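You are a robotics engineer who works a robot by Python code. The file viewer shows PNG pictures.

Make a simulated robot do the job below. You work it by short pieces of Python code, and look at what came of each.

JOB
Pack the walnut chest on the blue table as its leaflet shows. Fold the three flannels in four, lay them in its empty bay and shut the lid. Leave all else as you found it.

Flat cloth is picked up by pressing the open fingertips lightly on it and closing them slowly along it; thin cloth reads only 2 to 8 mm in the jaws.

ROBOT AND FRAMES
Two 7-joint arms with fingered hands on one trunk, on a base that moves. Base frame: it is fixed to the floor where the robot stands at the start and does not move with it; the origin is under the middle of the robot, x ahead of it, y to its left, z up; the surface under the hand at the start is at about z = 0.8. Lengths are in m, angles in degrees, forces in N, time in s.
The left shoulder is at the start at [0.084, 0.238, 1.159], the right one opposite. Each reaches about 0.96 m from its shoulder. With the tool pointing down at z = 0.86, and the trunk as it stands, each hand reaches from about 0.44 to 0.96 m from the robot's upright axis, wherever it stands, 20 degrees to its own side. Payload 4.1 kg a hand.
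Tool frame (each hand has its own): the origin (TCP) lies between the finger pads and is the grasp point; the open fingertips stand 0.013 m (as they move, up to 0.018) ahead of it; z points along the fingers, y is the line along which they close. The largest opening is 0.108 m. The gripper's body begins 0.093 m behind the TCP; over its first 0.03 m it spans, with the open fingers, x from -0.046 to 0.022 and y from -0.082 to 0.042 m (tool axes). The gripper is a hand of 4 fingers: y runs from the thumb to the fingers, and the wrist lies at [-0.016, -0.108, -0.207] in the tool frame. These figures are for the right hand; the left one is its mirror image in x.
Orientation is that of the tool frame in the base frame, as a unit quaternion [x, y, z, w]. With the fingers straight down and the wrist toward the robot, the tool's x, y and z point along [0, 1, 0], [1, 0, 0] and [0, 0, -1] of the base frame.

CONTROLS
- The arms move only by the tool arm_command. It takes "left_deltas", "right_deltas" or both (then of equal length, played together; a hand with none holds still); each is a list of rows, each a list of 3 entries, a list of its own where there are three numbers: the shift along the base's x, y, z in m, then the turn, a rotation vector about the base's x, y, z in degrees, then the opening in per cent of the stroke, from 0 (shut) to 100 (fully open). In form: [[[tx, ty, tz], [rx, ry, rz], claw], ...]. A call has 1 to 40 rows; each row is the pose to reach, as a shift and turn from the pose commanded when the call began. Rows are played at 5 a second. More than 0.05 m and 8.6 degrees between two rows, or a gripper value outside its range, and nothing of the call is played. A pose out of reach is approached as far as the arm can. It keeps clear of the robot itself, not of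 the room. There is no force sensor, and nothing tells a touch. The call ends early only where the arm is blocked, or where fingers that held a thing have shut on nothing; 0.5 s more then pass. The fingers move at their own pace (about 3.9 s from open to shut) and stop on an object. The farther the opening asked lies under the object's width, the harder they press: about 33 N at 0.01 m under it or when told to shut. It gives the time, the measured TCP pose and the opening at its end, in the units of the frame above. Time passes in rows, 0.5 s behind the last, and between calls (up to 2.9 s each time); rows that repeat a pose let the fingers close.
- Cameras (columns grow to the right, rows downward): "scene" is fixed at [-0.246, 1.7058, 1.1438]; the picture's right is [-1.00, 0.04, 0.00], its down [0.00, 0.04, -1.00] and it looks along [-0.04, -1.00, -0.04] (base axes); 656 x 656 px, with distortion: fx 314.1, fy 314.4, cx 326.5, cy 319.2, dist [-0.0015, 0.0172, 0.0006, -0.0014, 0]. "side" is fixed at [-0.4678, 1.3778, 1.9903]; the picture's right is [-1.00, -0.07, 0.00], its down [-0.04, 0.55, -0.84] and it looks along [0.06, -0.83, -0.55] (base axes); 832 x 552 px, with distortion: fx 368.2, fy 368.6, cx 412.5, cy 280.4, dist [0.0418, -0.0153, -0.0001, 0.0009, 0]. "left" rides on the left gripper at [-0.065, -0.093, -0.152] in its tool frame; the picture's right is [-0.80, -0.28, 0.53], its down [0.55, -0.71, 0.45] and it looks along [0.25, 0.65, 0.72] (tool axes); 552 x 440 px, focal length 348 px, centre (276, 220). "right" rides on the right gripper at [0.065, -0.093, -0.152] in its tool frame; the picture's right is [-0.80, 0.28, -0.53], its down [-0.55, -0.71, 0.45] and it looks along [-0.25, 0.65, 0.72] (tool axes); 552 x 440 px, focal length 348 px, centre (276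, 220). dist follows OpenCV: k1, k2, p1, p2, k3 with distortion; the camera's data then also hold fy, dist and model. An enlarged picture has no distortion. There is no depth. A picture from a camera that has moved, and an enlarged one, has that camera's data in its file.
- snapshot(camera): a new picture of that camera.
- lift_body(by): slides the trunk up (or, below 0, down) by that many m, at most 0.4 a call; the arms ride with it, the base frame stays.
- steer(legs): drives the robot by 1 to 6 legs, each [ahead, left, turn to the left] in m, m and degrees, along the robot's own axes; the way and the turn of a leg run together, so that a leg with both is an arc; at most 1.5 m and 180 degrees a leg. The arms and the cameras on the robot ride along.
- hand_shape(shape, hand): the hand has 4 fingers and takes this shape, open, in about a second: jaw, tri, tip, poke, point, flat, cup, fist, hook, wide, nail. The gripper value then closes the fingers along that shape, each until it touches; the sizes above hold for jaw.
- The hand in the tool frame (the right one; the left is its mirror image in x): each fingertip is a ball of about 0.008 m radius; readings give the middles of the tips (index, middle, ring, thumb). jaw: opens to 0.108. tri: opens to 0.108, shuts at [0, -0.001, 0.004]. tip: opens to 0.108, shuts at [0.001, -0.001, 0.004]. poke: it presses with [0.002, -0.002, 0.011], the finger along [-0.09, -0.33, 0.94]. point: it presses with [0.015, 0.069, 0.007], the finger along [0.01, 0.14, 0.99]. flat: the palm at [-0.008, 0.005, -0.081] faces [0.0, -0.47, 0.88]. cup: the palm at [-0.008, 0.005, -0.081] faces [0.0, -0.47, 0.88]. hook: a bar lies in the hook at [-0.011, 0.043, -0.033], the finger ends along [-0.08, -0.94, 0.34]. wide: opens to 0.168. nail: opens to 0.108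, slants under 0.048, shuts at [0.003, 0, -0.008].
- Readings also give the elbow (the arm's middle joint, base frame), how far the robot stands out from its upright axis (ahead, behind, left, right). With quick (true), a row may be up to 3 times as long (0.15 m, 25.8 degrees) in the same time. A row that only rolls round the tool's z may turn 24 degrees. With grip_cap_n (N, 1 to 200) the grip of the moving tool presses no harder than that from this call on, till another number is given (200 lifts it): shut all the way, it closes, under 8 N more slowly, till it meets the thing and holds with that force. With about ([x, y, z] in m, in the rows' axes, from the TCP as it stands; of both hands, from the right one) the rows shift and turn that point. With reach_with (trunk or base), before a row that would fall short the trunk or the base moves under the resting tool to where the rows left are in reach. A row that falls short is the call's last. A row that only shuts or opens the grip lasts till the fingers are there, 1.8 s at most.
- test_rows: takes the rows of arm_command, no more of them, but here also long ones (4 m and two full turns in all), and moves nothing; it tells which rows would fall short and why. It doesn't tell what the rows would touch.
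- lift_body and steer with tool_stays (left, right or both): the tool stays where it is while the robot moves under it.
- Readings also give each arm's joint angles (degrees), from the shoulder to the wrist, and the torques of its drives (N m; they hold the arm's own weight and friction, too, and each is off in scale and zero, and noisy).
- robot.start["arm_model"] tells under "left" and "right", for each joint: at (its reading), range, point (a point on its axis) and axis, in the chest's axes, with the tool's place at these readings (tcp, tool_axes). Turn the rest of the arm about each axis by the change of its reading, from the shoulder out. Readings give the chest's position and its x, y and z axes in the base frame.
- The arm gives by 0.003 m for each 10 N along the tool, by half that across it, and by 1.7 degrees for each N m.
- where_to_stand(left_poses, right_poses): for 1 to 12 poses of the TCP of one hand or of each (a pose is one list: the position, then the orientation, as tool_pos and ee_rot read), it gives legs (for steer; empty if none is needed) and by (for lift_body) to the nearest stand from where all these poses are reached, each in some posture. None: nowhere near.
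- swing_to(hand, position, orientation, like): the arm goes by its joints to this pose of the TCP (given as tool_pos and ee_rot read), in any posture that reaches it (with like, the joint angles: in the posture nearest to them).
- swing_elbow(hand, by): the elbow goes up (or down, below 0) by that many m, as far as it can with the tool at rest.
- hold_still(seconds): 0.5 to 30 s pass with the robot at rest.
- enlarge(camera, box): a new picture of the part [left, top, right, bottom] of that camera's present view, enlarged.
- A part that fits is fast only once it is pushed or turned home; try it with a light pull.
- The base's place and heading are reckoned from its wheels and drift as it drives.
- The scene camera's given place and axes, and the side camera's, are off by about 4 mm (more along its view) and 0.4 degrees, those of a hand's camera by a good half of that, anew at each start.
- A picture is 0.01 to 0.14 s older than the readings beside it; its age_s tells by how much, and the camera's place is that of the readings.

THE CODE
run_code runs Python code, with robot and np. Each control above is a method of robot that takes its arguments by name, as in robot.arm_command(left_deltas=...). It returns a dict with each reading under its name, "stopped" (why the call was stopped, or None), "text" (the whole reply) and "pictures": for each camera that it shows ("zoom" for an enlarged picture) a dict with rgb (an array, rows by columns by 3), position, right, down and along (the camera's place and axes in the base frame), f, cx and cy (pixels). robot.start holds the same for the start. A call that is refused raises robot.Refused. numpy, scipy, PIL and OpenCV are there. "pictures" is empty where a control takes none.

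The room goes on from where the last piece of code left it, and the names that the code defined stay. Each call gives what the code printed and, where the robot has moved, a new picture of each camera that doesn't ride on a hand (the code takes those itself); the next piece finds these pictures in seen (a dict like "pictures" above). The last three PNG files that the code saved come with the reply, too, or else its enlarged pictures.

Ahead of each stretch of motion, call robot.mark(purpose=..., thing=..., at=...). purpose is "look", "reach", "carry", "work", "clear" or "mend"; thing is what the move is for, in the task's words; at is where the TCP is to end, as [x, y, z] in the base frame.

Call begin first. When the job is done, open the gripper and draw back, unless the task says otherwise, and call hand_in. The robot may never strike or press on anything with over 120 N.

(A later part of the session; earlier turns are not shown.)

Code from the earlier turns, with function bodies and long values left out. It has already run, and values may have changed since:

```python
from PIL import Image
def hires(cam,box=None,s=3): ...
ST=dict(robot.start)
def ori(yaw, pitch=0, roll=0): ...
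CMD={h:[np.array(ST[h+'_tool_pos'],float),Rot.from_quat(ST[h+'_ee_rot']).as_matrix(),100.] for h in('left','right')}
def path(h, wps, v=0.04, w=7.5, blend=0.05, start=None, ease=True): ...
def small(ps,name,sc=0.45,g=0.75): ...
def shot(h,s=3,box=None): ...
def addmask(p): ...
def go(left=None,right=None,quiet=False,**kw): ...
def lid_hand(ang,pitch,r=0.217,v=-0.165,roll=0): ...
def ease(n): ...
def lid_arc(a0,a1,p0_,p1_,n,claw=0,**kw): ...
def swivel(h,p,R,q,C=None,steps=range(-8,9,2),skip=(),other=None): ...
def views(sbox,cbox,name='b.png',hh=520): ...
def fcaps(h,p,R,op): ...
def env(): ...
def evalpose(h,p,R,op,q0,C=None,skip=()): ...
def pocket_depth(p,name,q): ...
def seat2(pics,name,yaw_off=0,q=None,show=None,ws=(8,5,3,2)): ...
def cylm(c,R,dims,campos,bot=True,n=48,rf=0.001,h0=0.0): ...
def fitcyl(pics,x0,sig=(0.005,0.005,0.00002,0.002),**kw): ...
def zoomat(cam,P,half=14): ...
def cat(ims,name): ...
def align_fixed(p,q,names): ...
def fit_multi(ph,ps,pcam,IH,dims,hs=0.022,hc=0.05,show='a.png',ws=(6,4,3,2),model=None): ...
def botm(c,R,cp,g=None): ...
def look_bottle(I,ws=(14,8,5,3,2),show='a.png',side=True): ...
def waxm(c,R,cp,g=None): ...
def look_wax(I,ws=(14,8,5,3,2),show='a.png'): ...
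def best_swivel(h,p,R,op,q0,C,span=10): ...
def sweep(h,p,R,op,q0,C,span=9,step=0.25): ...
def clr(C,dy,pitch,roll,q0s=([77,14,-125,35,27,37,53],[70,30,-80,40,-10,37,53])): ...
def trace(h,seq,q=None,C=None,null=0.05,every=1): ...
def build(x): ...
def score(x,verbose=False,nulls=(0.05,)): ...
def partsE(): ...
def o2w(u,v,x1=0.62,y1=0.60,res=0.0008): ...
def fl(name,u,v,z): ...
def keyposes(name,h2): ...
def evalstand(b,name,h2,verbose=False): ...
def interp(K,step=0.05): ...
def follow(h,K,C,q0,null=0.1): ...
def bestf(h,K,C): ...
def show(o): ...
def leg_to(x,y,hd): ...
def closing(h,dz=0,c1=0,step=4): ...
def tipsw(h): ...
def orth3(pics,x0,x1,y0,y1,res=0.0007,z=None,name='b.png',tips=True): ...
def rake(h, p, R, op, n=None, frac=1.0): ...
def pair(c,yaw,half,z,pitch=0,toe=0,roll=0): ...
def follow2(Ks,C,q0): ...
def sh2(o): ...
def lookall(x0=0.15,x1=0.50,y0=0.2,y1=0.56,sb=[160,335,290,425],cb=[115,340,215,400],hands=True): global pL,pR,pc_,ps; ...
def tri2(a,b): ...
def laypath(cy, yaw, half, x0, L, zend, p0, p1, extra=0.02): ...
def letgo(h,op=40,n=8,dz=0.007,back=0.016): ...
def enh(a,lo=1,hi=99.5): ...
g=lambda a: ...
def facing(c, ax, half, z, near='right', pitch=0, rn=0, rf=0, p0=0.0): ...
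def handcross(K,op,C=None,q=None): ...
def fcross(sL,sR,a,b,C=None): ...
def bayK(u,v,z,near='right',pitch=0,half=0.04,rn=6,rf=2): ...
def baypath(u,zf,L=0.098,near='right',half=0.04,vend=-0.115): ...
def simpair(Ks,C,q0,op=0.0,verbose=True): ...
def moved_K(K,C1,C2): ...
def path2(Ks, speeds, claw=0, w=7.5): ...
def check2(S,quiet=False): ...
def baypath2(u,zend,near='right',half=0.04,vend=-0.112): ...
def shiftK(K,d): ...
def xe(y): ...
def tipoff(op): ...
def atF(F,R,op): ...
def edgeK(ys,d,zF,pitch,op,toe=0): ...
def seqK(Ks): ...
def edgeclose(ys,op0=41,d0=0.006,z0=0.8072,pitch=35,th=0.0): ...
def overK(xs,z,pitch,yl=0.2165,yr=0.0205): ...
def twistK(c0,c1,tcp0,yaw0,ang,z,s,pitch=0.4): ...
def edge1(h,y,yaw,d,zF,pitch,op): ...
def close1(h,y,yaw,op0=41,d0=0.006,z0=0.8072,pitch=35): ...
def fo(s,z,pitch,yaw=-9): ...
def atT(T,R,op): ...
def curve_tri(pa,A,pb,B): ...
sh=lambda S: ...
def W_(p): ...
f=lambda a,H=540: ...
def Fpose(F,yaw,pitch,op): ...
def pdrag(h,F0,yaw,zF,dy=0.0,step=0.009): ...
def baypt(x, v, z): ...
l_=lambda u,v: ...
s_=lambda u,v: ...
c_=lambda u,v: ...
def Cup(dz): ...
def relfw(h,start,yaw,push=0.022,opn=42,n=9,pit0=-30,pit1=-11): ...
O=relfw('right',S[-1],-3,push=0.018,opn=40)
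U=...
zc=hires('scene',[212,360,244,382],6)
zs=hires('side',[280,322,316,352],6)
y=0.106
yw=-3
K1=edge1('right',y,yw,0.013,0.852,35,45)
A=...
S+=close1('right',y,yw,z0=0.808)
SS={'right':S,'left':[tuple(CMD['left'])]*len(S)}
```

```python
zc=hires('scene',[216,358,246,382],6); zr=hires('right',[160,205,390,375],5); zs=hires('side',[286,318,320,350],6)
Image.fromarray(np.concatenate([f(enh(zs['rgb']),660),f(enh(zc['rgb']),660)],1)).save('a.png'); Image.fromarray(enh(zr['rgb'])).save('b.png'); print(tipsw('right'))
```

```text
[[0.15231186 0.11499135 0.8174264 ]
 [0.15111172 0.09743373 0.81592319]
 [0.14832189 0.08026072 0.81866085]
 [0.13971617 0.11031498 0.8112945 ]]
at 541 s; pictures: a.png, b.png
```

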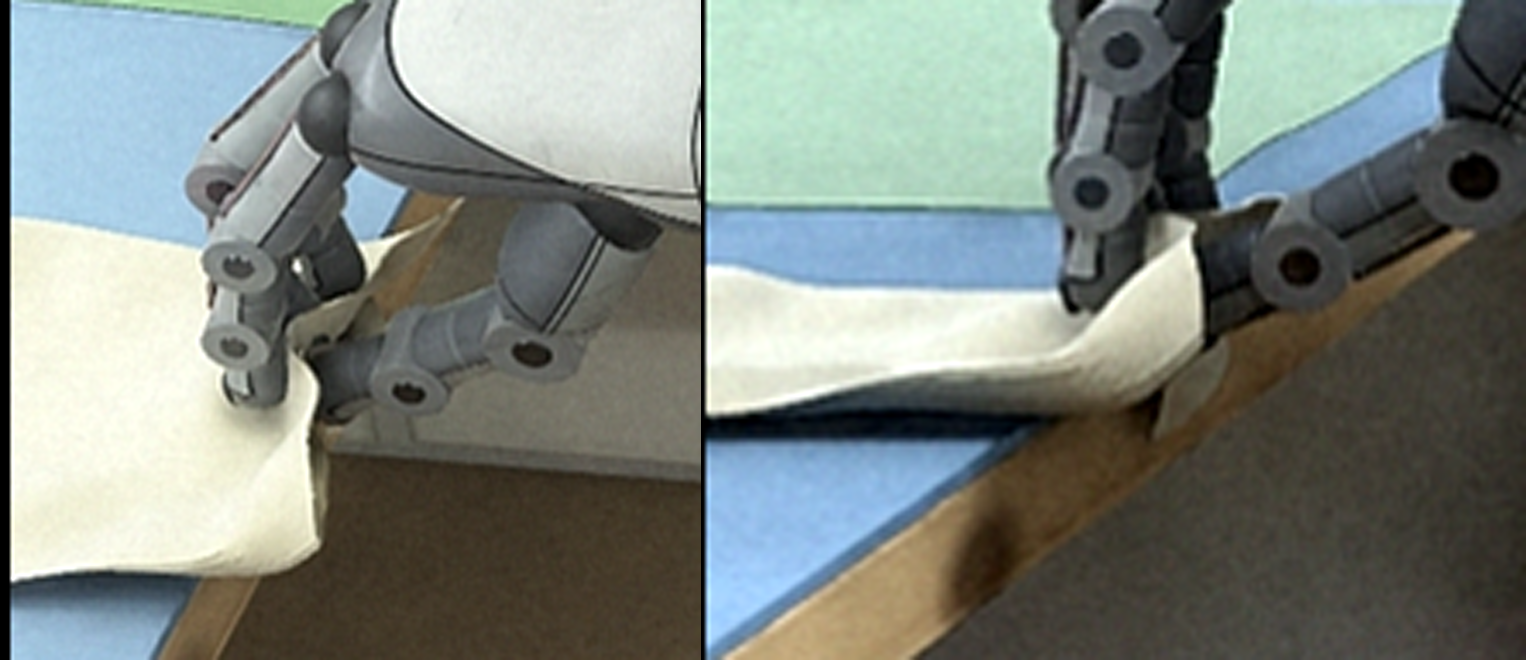

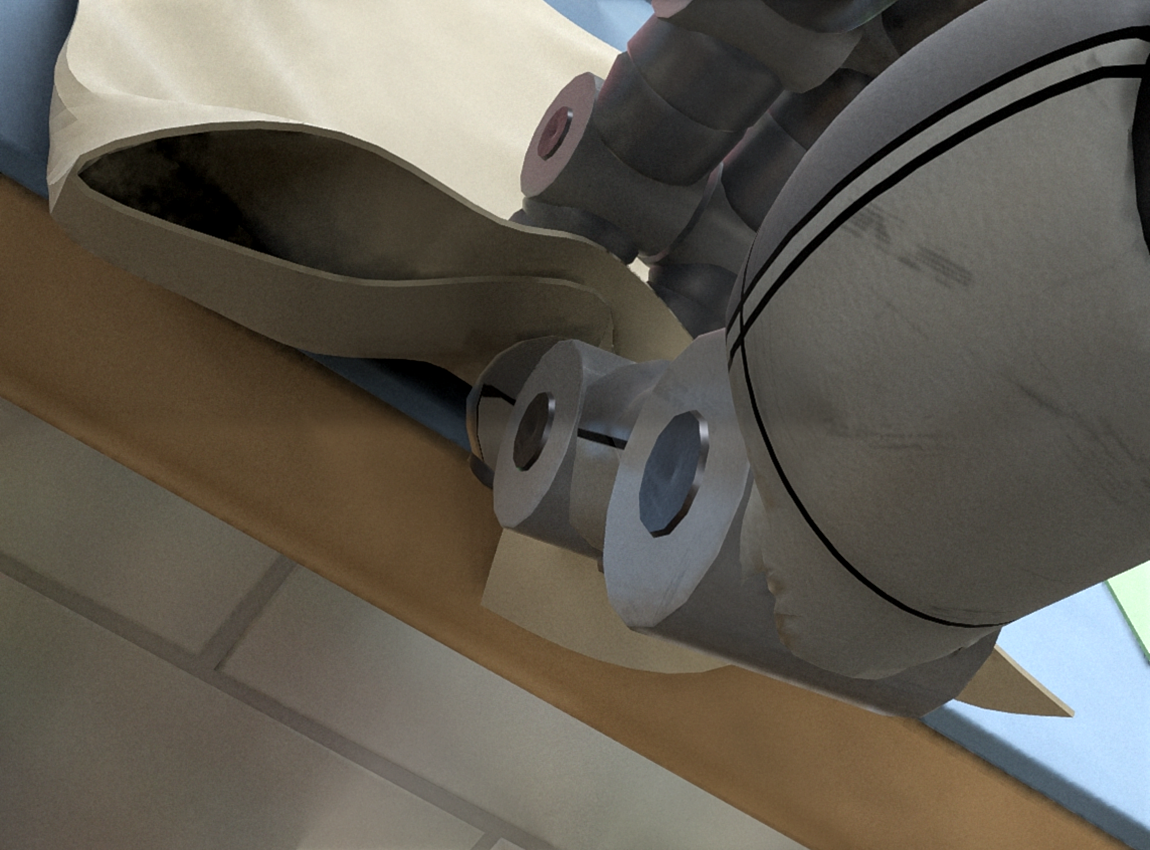

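```python
P0=np.array([0.143,0.1085]); FE=np.array([0.364,0.107]); ax=(FE-P0)/np.linalg.norm(FE-P0); Lf=np.linalg.norm(FE-P0)
def fo(s,z,pitch,yaw=-3): return (np.r_[P0+ax*s,z],ori(yaw,pitch),0)
def foldS(h,Lf,yaw,short=0.026):
    return path(h,[(*fo(0.008,0.85,32,yaw),0.018),(*fo(0.053,0.884,22,yaw),0.025),(*fo(0.105,0.888,10,yaw),0.025),(*fo(0.155,0.866,-2,yaw),0.022),(*fo(Lf-short-0.010,0.843,-16,yaw),0.014),(*fo(Lf-short,0.828,-30,yaw),0.012)],w=7)
S=foldS('right',Lf,-3)
SS={'right':S,'left':[tuple(CMD['left'])]*len(S)}
if check2(SS):
    robot.mark(purpose='work',thing='cream flannel',at=[round(float(v),3) for v in S[-1][0]])
    go(right=S)
    lookall(0.16,0.42,-0.0,0.22,sb=[235,305,315,365],cb=[175,348,235,388])
```

```text
left 16 rows ikerr 0.0 q [ 26.  78. -51. 128.  49. -33.  25.] elbow [0.02 0.72 1.36] {}
right 16 rows ikerr 0.0 q [ 32.   4. -51.  70.  22. -81.  54.] elbow [ 0.08 -0.11  1.11] {'table': (0.012, 'fi', 15)}
cross 0.167 ('fi', 'cam', 15) margins 16 27 every row is in reach
right t 544.4 pos [0.3373 0.1074 0.8294] err mm [-0.7  0.2  1.4] deg [ 0.13  0.17 -0.3 ] open 0.0057 q [ 32.   6. -53.  72.  23. -82.  56.] elb [0.079, -0.12, 1.111] trunk 1.429
at 544 s; pictures: scene, side, b.png, a.png, c.png
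```

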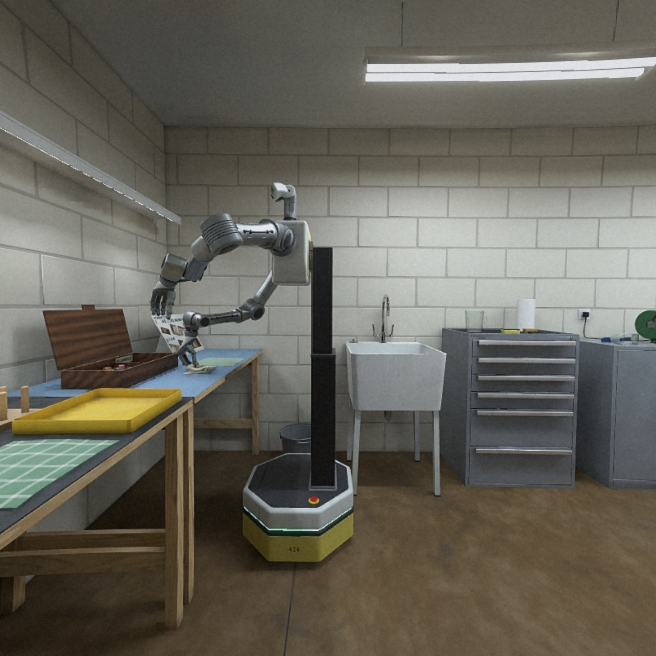

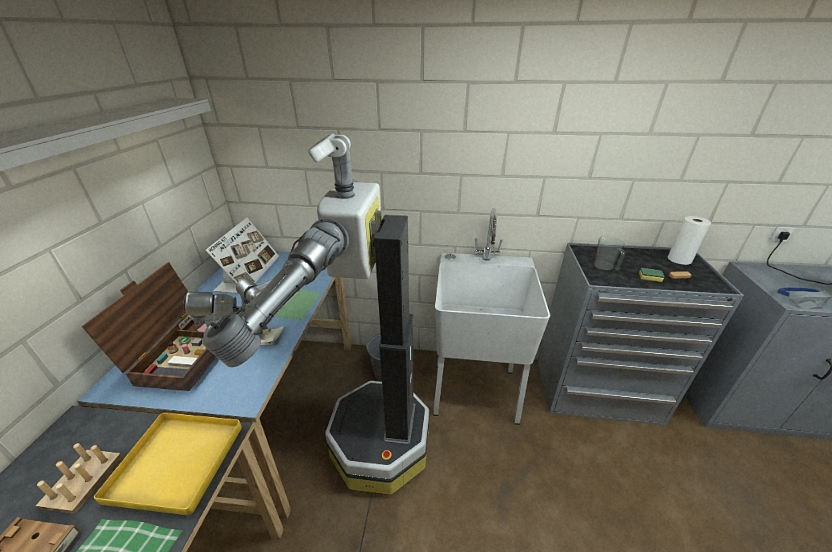

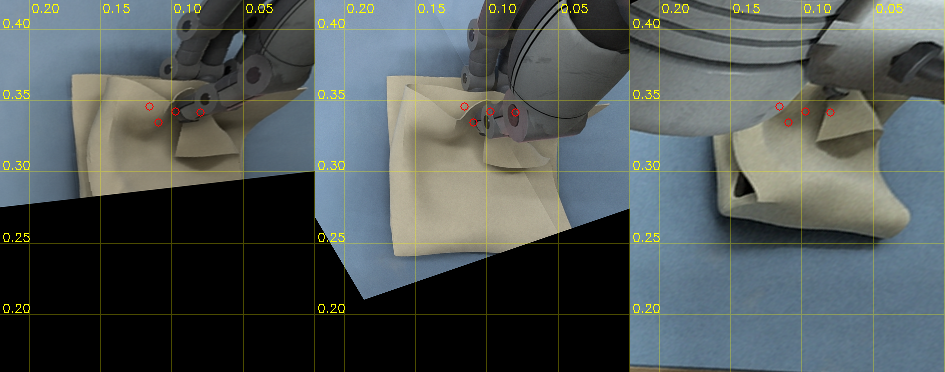

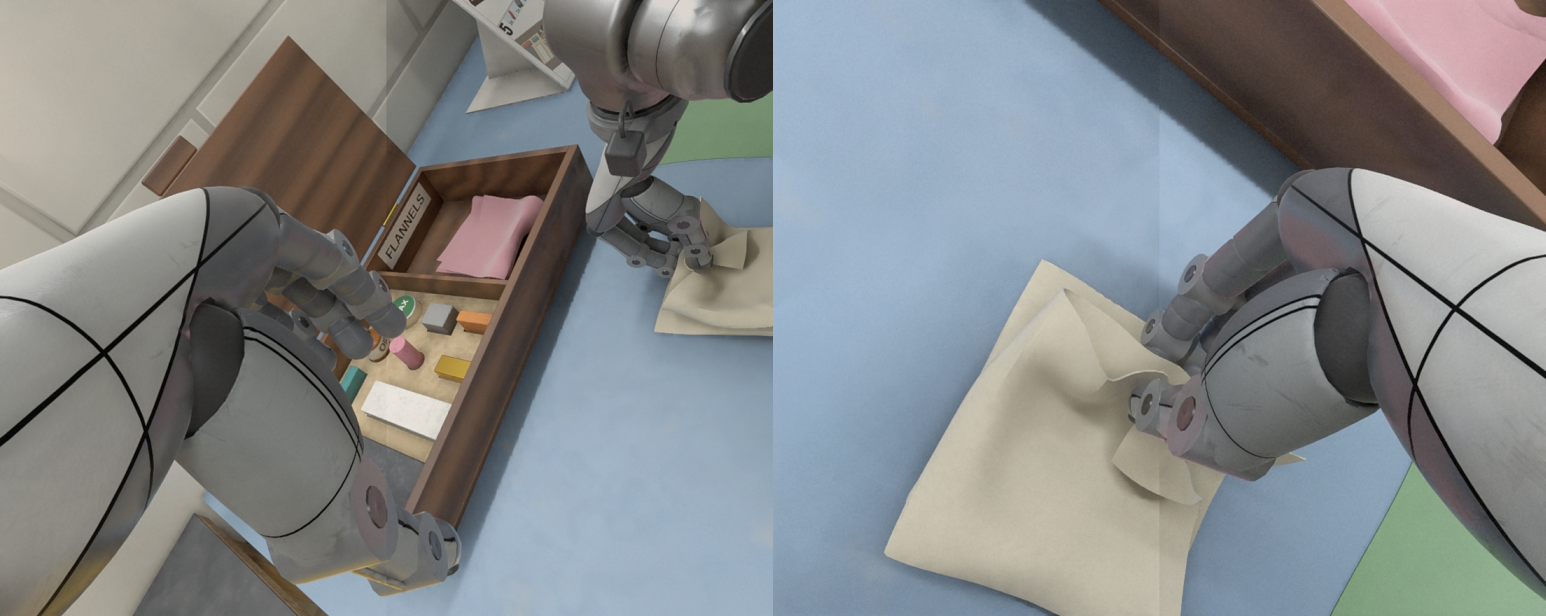

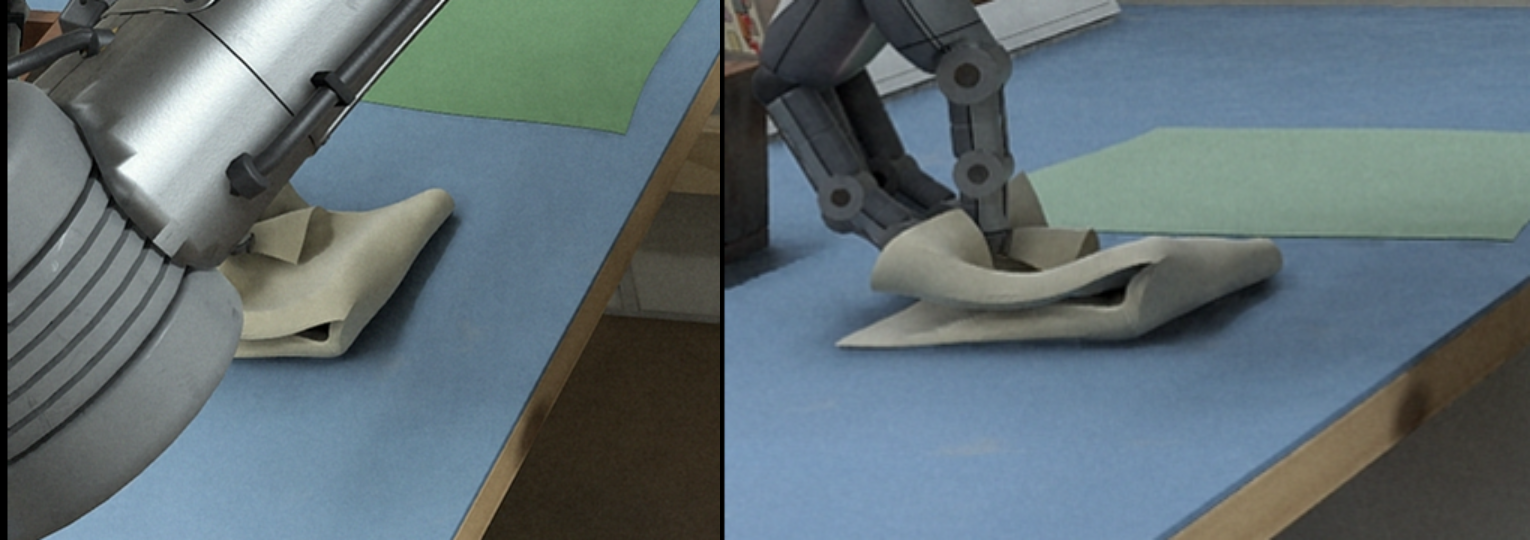

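```python
O=relfw('right',CMD['right'],-3,push=0.022,opn=42)
U=path('right',[(O[-1][0]+[-0.002,0,0.035],ori(-3,-8),50,0.018),(np.array([0.335,0.108,0.885]),ori(-3,-3),58,0.028)],start=list(O[-1]))
SS={'right':sh(O+U),'left':[tuple(CMD['left'])]*len(O+U)}
if check2(SS):
    robot.mark(purpose='clear',thing='cream flannel',at=[0.335,0.108,0.885])
    go(right=O+U)
    lookall(0.16,0.42,-0.0,0.22,sb=[235,305,315,365],cb=[175,348,235,388])
```

```text
left 15 rows ikerr 0.0 q [ 26.  78. -51. 128.  48. -33.  25.] elbow [0.02 0.72 1.35] {}
right 15 rows ikerr 0.0 q [ 26.  14. -64.  92.  -3. -77.  73.] elbow [ 0.04 -0.18  1.1 ] {'front': (0.021, 'fm', 10), 'table': (0.004, 'fm', 6)}
cross 0.169 ('fi', 'cam', 0) margins 16 29 every row is in reach
right t 548.0 pos [0.3346 0.1077 0.8862] err mm [-0.4 -0.3  1.2] deg [ 0.4  -0.09 -0.17] open 0.0598 q [ 22.  12. -60.  93.  -6. -78.  69.] elb [0.021, -0.167, 1.0829] trunk 1.429
at 548 s; pictures: scene, side, b.png, a.png, c.png
```

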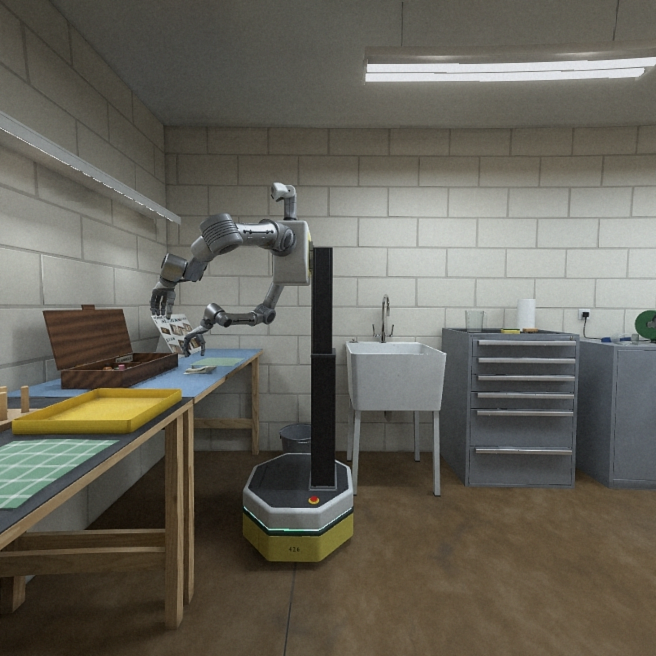

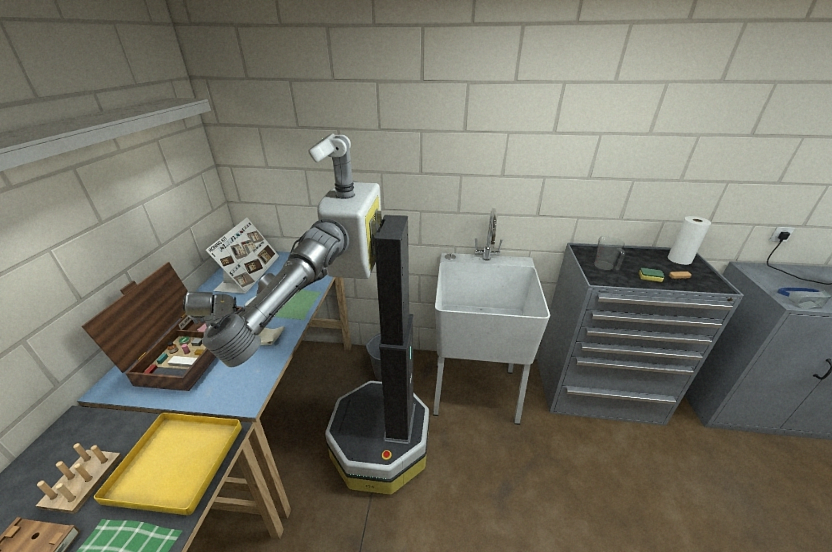

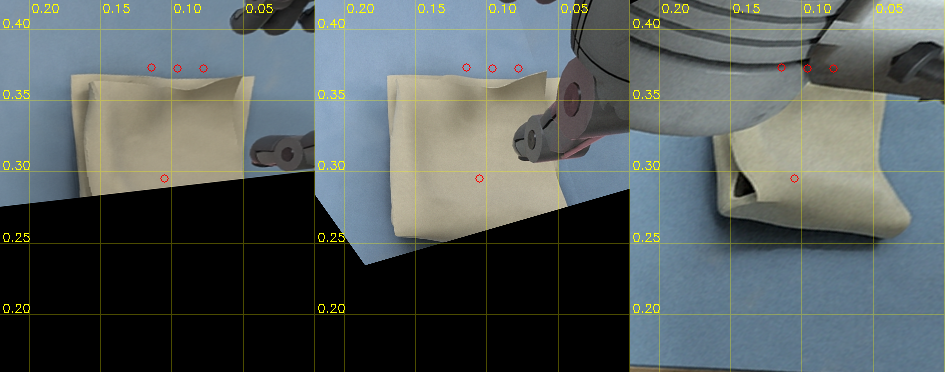

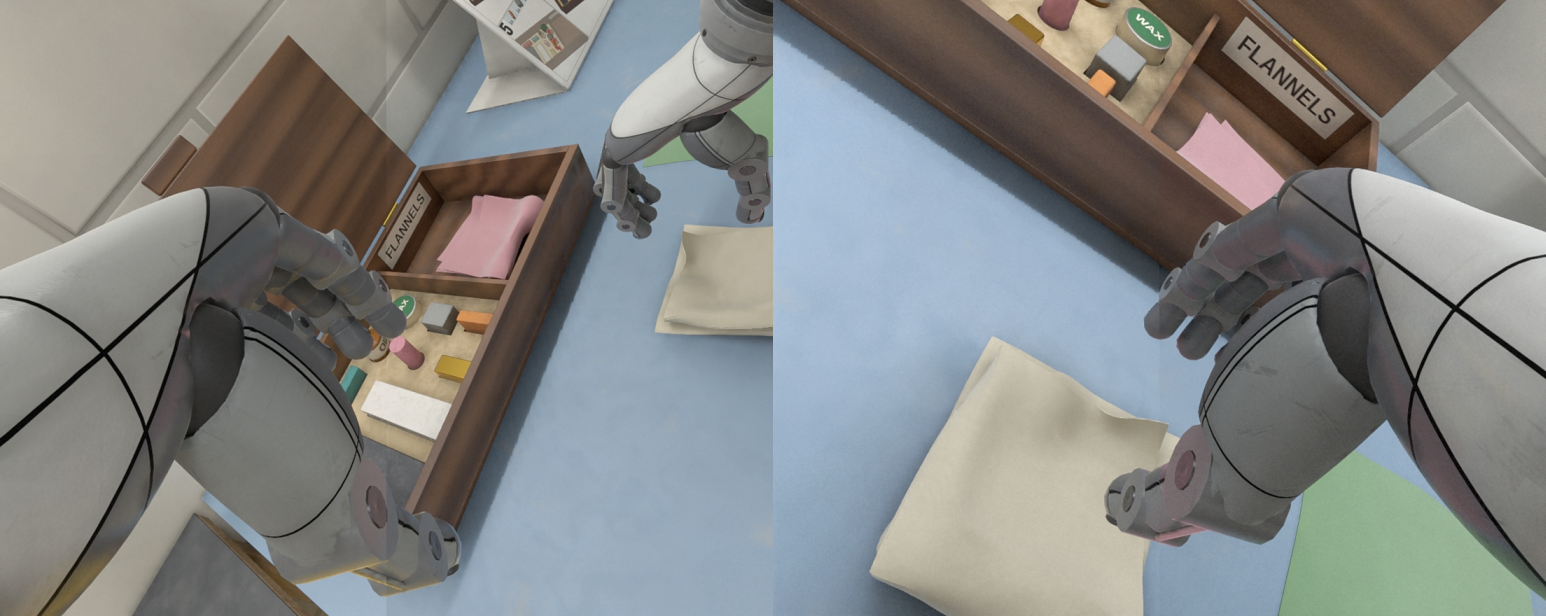

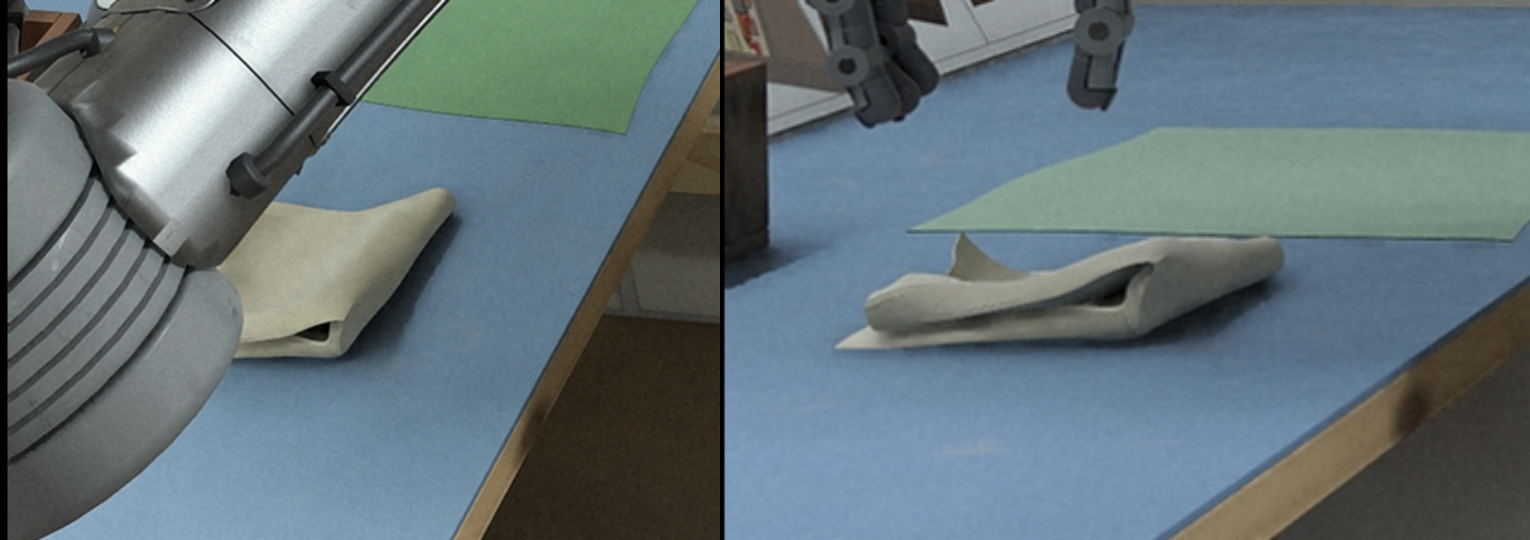

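```python
F0=[0.292,0.107]; ywp=-3; zF=0.808
pre=Fpose(F0+[0.852],ywp,-3,60); dn=Fpose(F0+[zF],ywp,-3,60)
A=path('right',[(pre[0]+[0.012,0,0.012],pre[1],60,0.025),(pre[0]+[0,0,-0.012],pre[1],60,0.018),(dn[0],dn[1],60,0.011)])
D=pdrag('right',F0,ywp,zF,dy=0.006)
SS={'right':A+D,'left':[tuple(CMD['left'])]*len(A+D)}
if check2(SS):
    robot.mark(purpose='reach',thing='cream flannel',at=[round(float(v),3) for v in dn[0]])
    go(right=A)
    robot.mark(purpose='carry',thing='cream flannel',at=[round(float(v),3) for v in D[-1][0]])
    go(right=D)
    lookall(0.08,0.32,-0.02,0.22,sb=[255,310,325,360],cb=[195,355,250,388])
```

```text
left 26 rows ikerr 0.0 q [ 26.  78. -51. 128.  48. -33.  25.] elbow [0.02 0.72 1.35] {}
right 26 rows ikerr 0.0 q [ -3.  14. -79.  72. -81. -71. 119.] elbow [-0.16 -0.17  1.05] {'table': (-0.0, 'fm', 23)}
cross 0.193 ('fi', 'cam', 0) margins 16 35 every row is in reach
right t 550.4 pos [0.2513 0.109  0.8165] err mm [-0.6 -0.1  2.2] deg [ 0.4  -0.09 -0.17] open 0.064 q [ 12.  13. -66.  91. -17. -72.  75.] elb [-0.047, -0.175, 1.061] trunk 1.429
right t 554.2 pos [0.1323 0.1141 0.7956] err mm [-0.8 -0.3  1.4] deg [ 0.28 -0.26 -0.06] open 0.0454 q [ -0.  15. -83.  73. -77. -74. 120.] elb [-0.146, -0.182, 1.051] trunk 1.429
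at 554 s; pictures: scene, side, b.png, a.png, c.png
```

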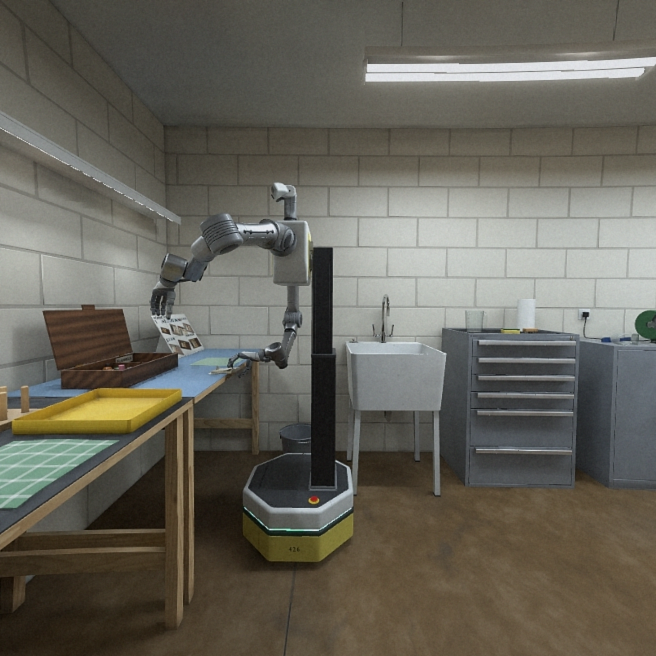

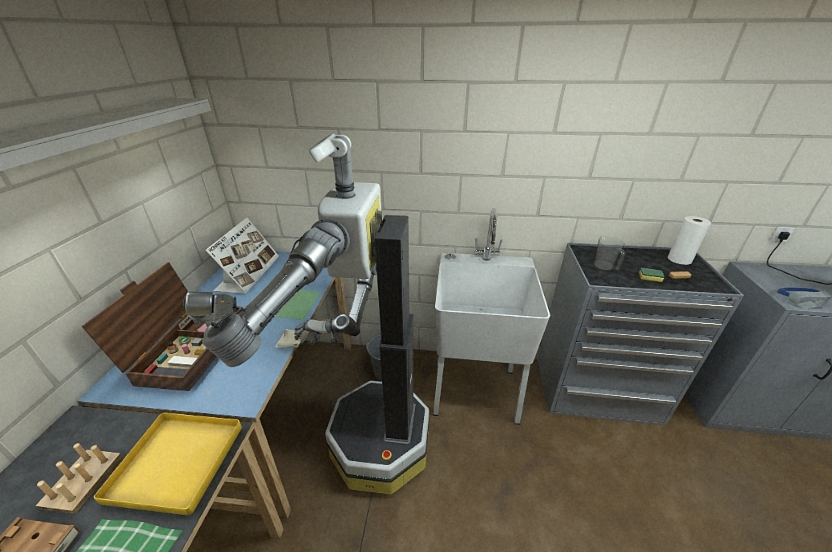

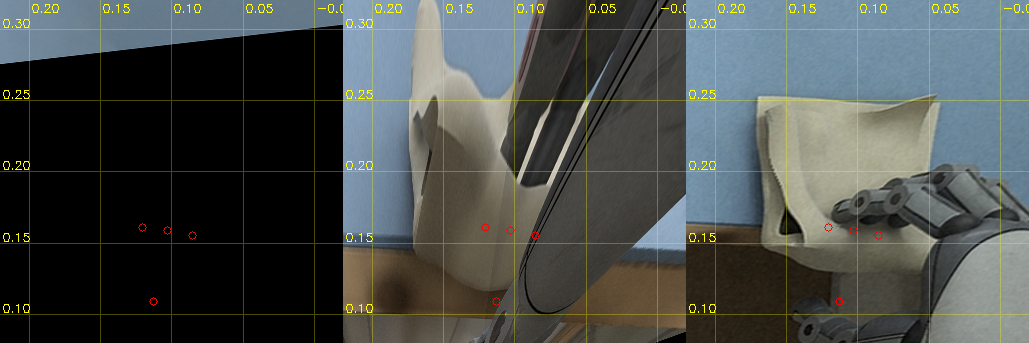

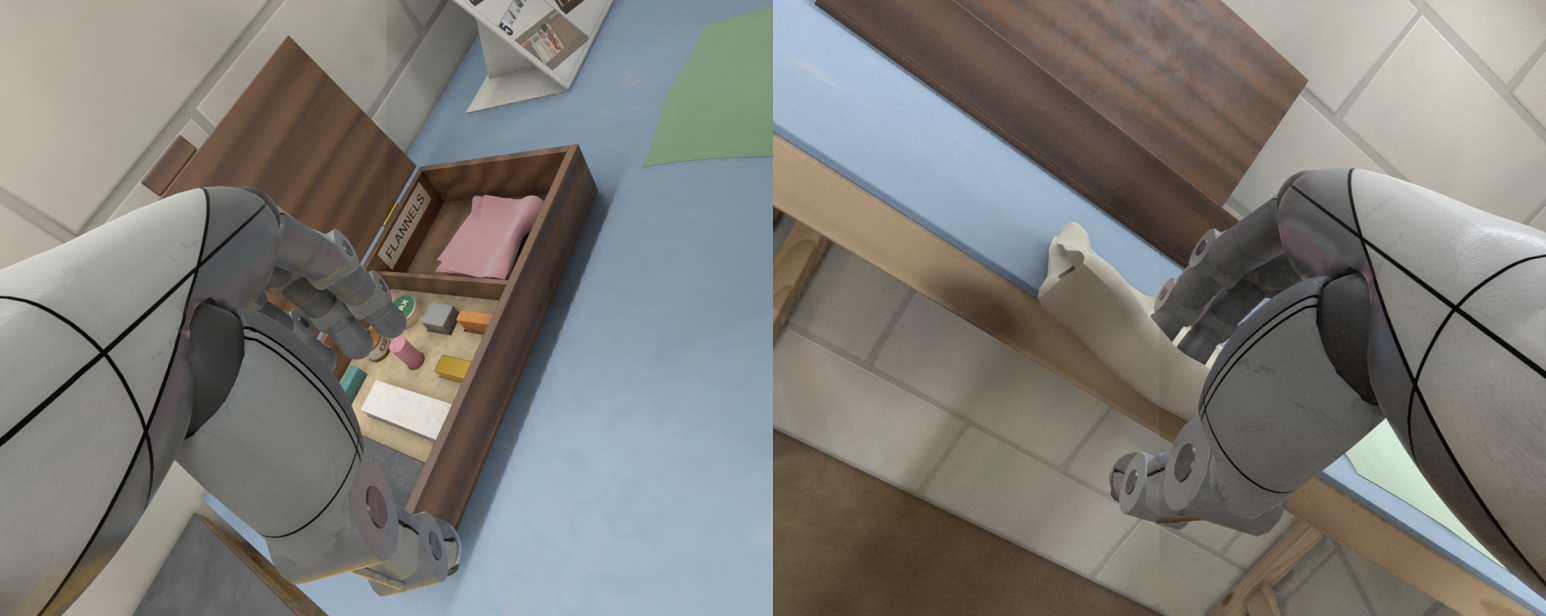

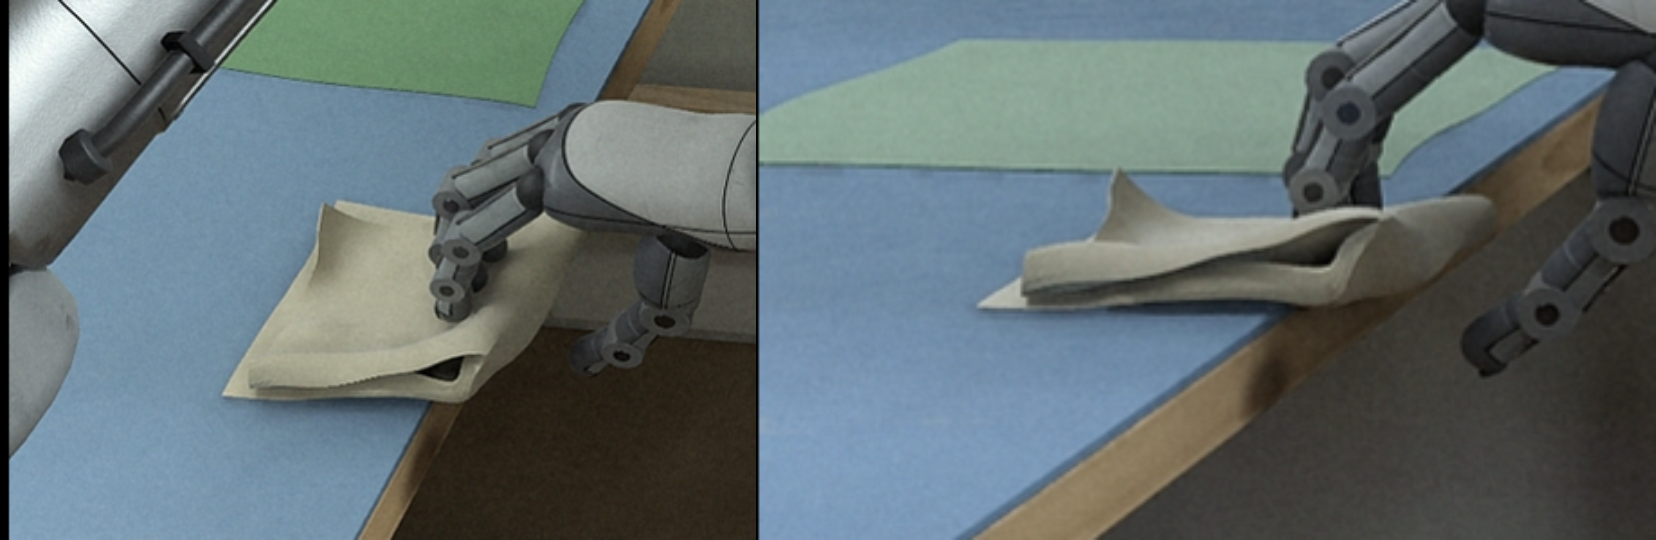

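```python
Cc=close1('right',0.111,-3,z0=0.8085)
go(right=Cc,grip_cap_n=14)
S=path('right',[(np.array([0.172,0.11,0.875]),ori(-3,36),0,0.018),(np.array([0.25,0.10,0.96]),ori(-3,38),0,0.03),(np.array([0.38,0.08,0.995]),ori(-3,40),0,0.035)])
SS={'right':S,'left':[tuple(CMD['left'])]*len(S)}
if 0.003<ST['right_opening']<0.018 and check2(SS):
    robot.mark(purpose='carry',thing='cream flannel',at=[0.585,0.062,0.84])
    go(right=S)
zc=hires('scene',[160,310,220,365],6); pR=shot('right',2); zs=hires('side',[220,270,300,330],6); pL=shot('left',2)
Image.fromarray(np.concatenate([f(enh(zc['rgb']),660),f(zs['rgb'],660)],1)).save('a.png'); small([pR,pL],'b.png',0.7)
```

```text
right t 557.2 pos [0.1419 0.1129 0.8142] err mm [-1.2 -0.7  0.8] deg [ 0.26 -0.08  0.02] open 0.0 q [ -0.  16. -82.  77. -76. -74. 116.] elb [-0.144, -0.19, 1.053] trunk 1.429
at 557 s; pictures: scene, side, a.png, b.png
```

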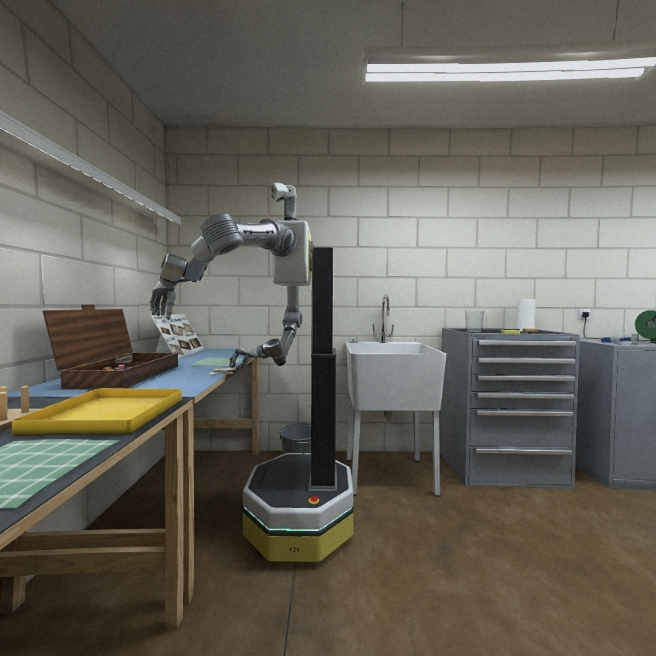

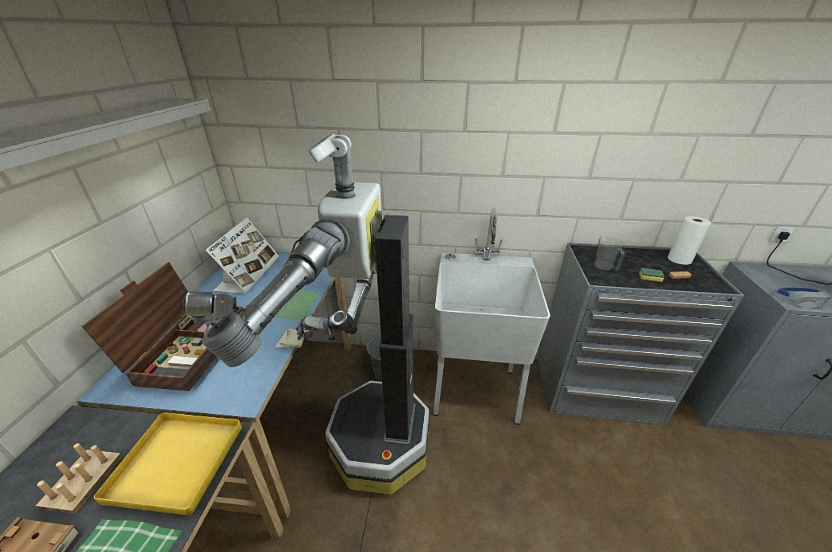

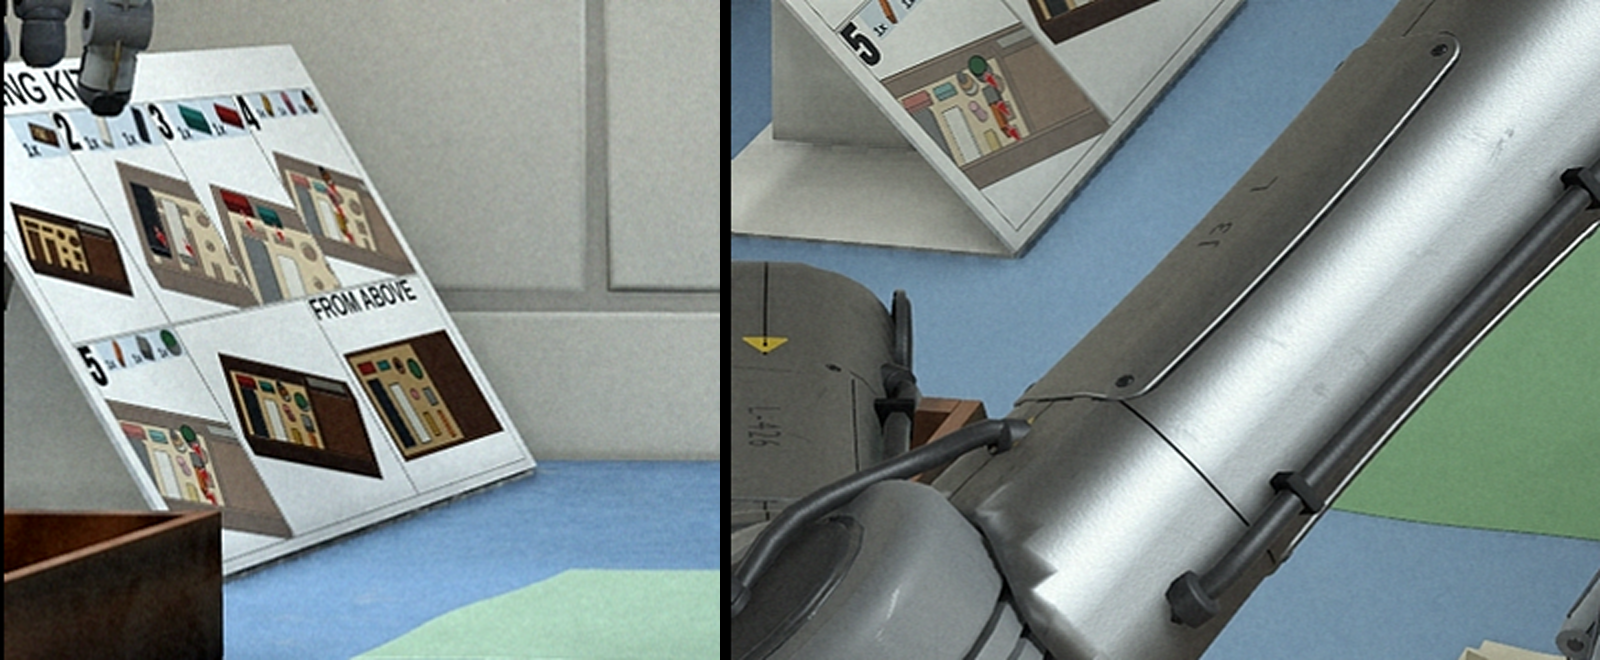

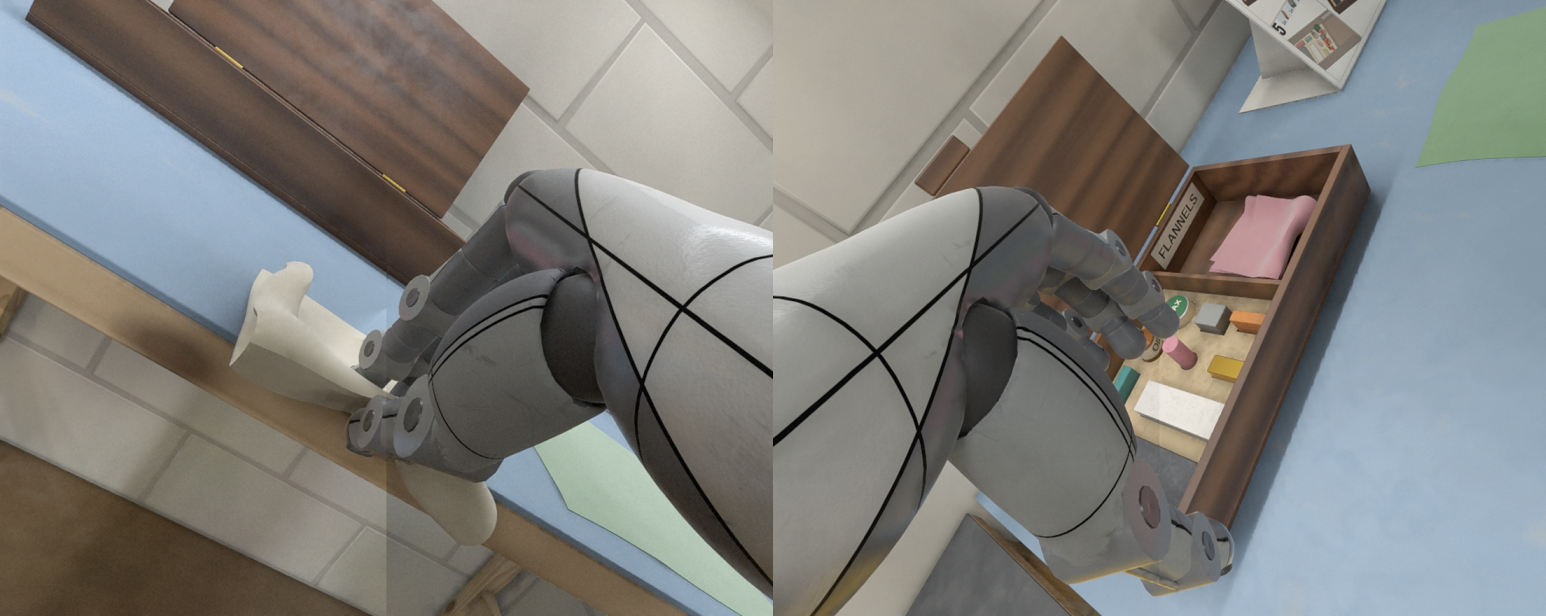

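```python
zc=hires('scene',[206,356,246,382],6); zr=hires('right',[150,170,380,400],4); zs=hires('side',[270,316,320,355],6)
Image.fromarray(np.concatenate([f(enh(zs['rgb']),600),f(enh(zc['rgb']),600)],1)).save('a.png'); Image.fromarray(enh(zr['rgb'])).save('b.png'); print(tipsw('right'))
r=robot.test_rows(right_deltas=[[[0,0,0],[0,0,0],0]]); print(r['text'])
```

```text
[[0.14811674 0.12210283 0.81130171]
 [0.14749508 0.10260441 0.81222112]
 [0.14077238 0.08662651 0.81339245]
 [0.13343481 0.11278932 0.8032575 ]]
every row is in reach
right fingertips at the last pose, as now bent (base frame): [[0.149, 0.123, 0.812], [0.148, 0.103, 0.812], [0.142, 0.086, 0.813], [0.134, 0.114, 0.803]]
at 557 s; pictures: scene, side, a.png, b.png
```

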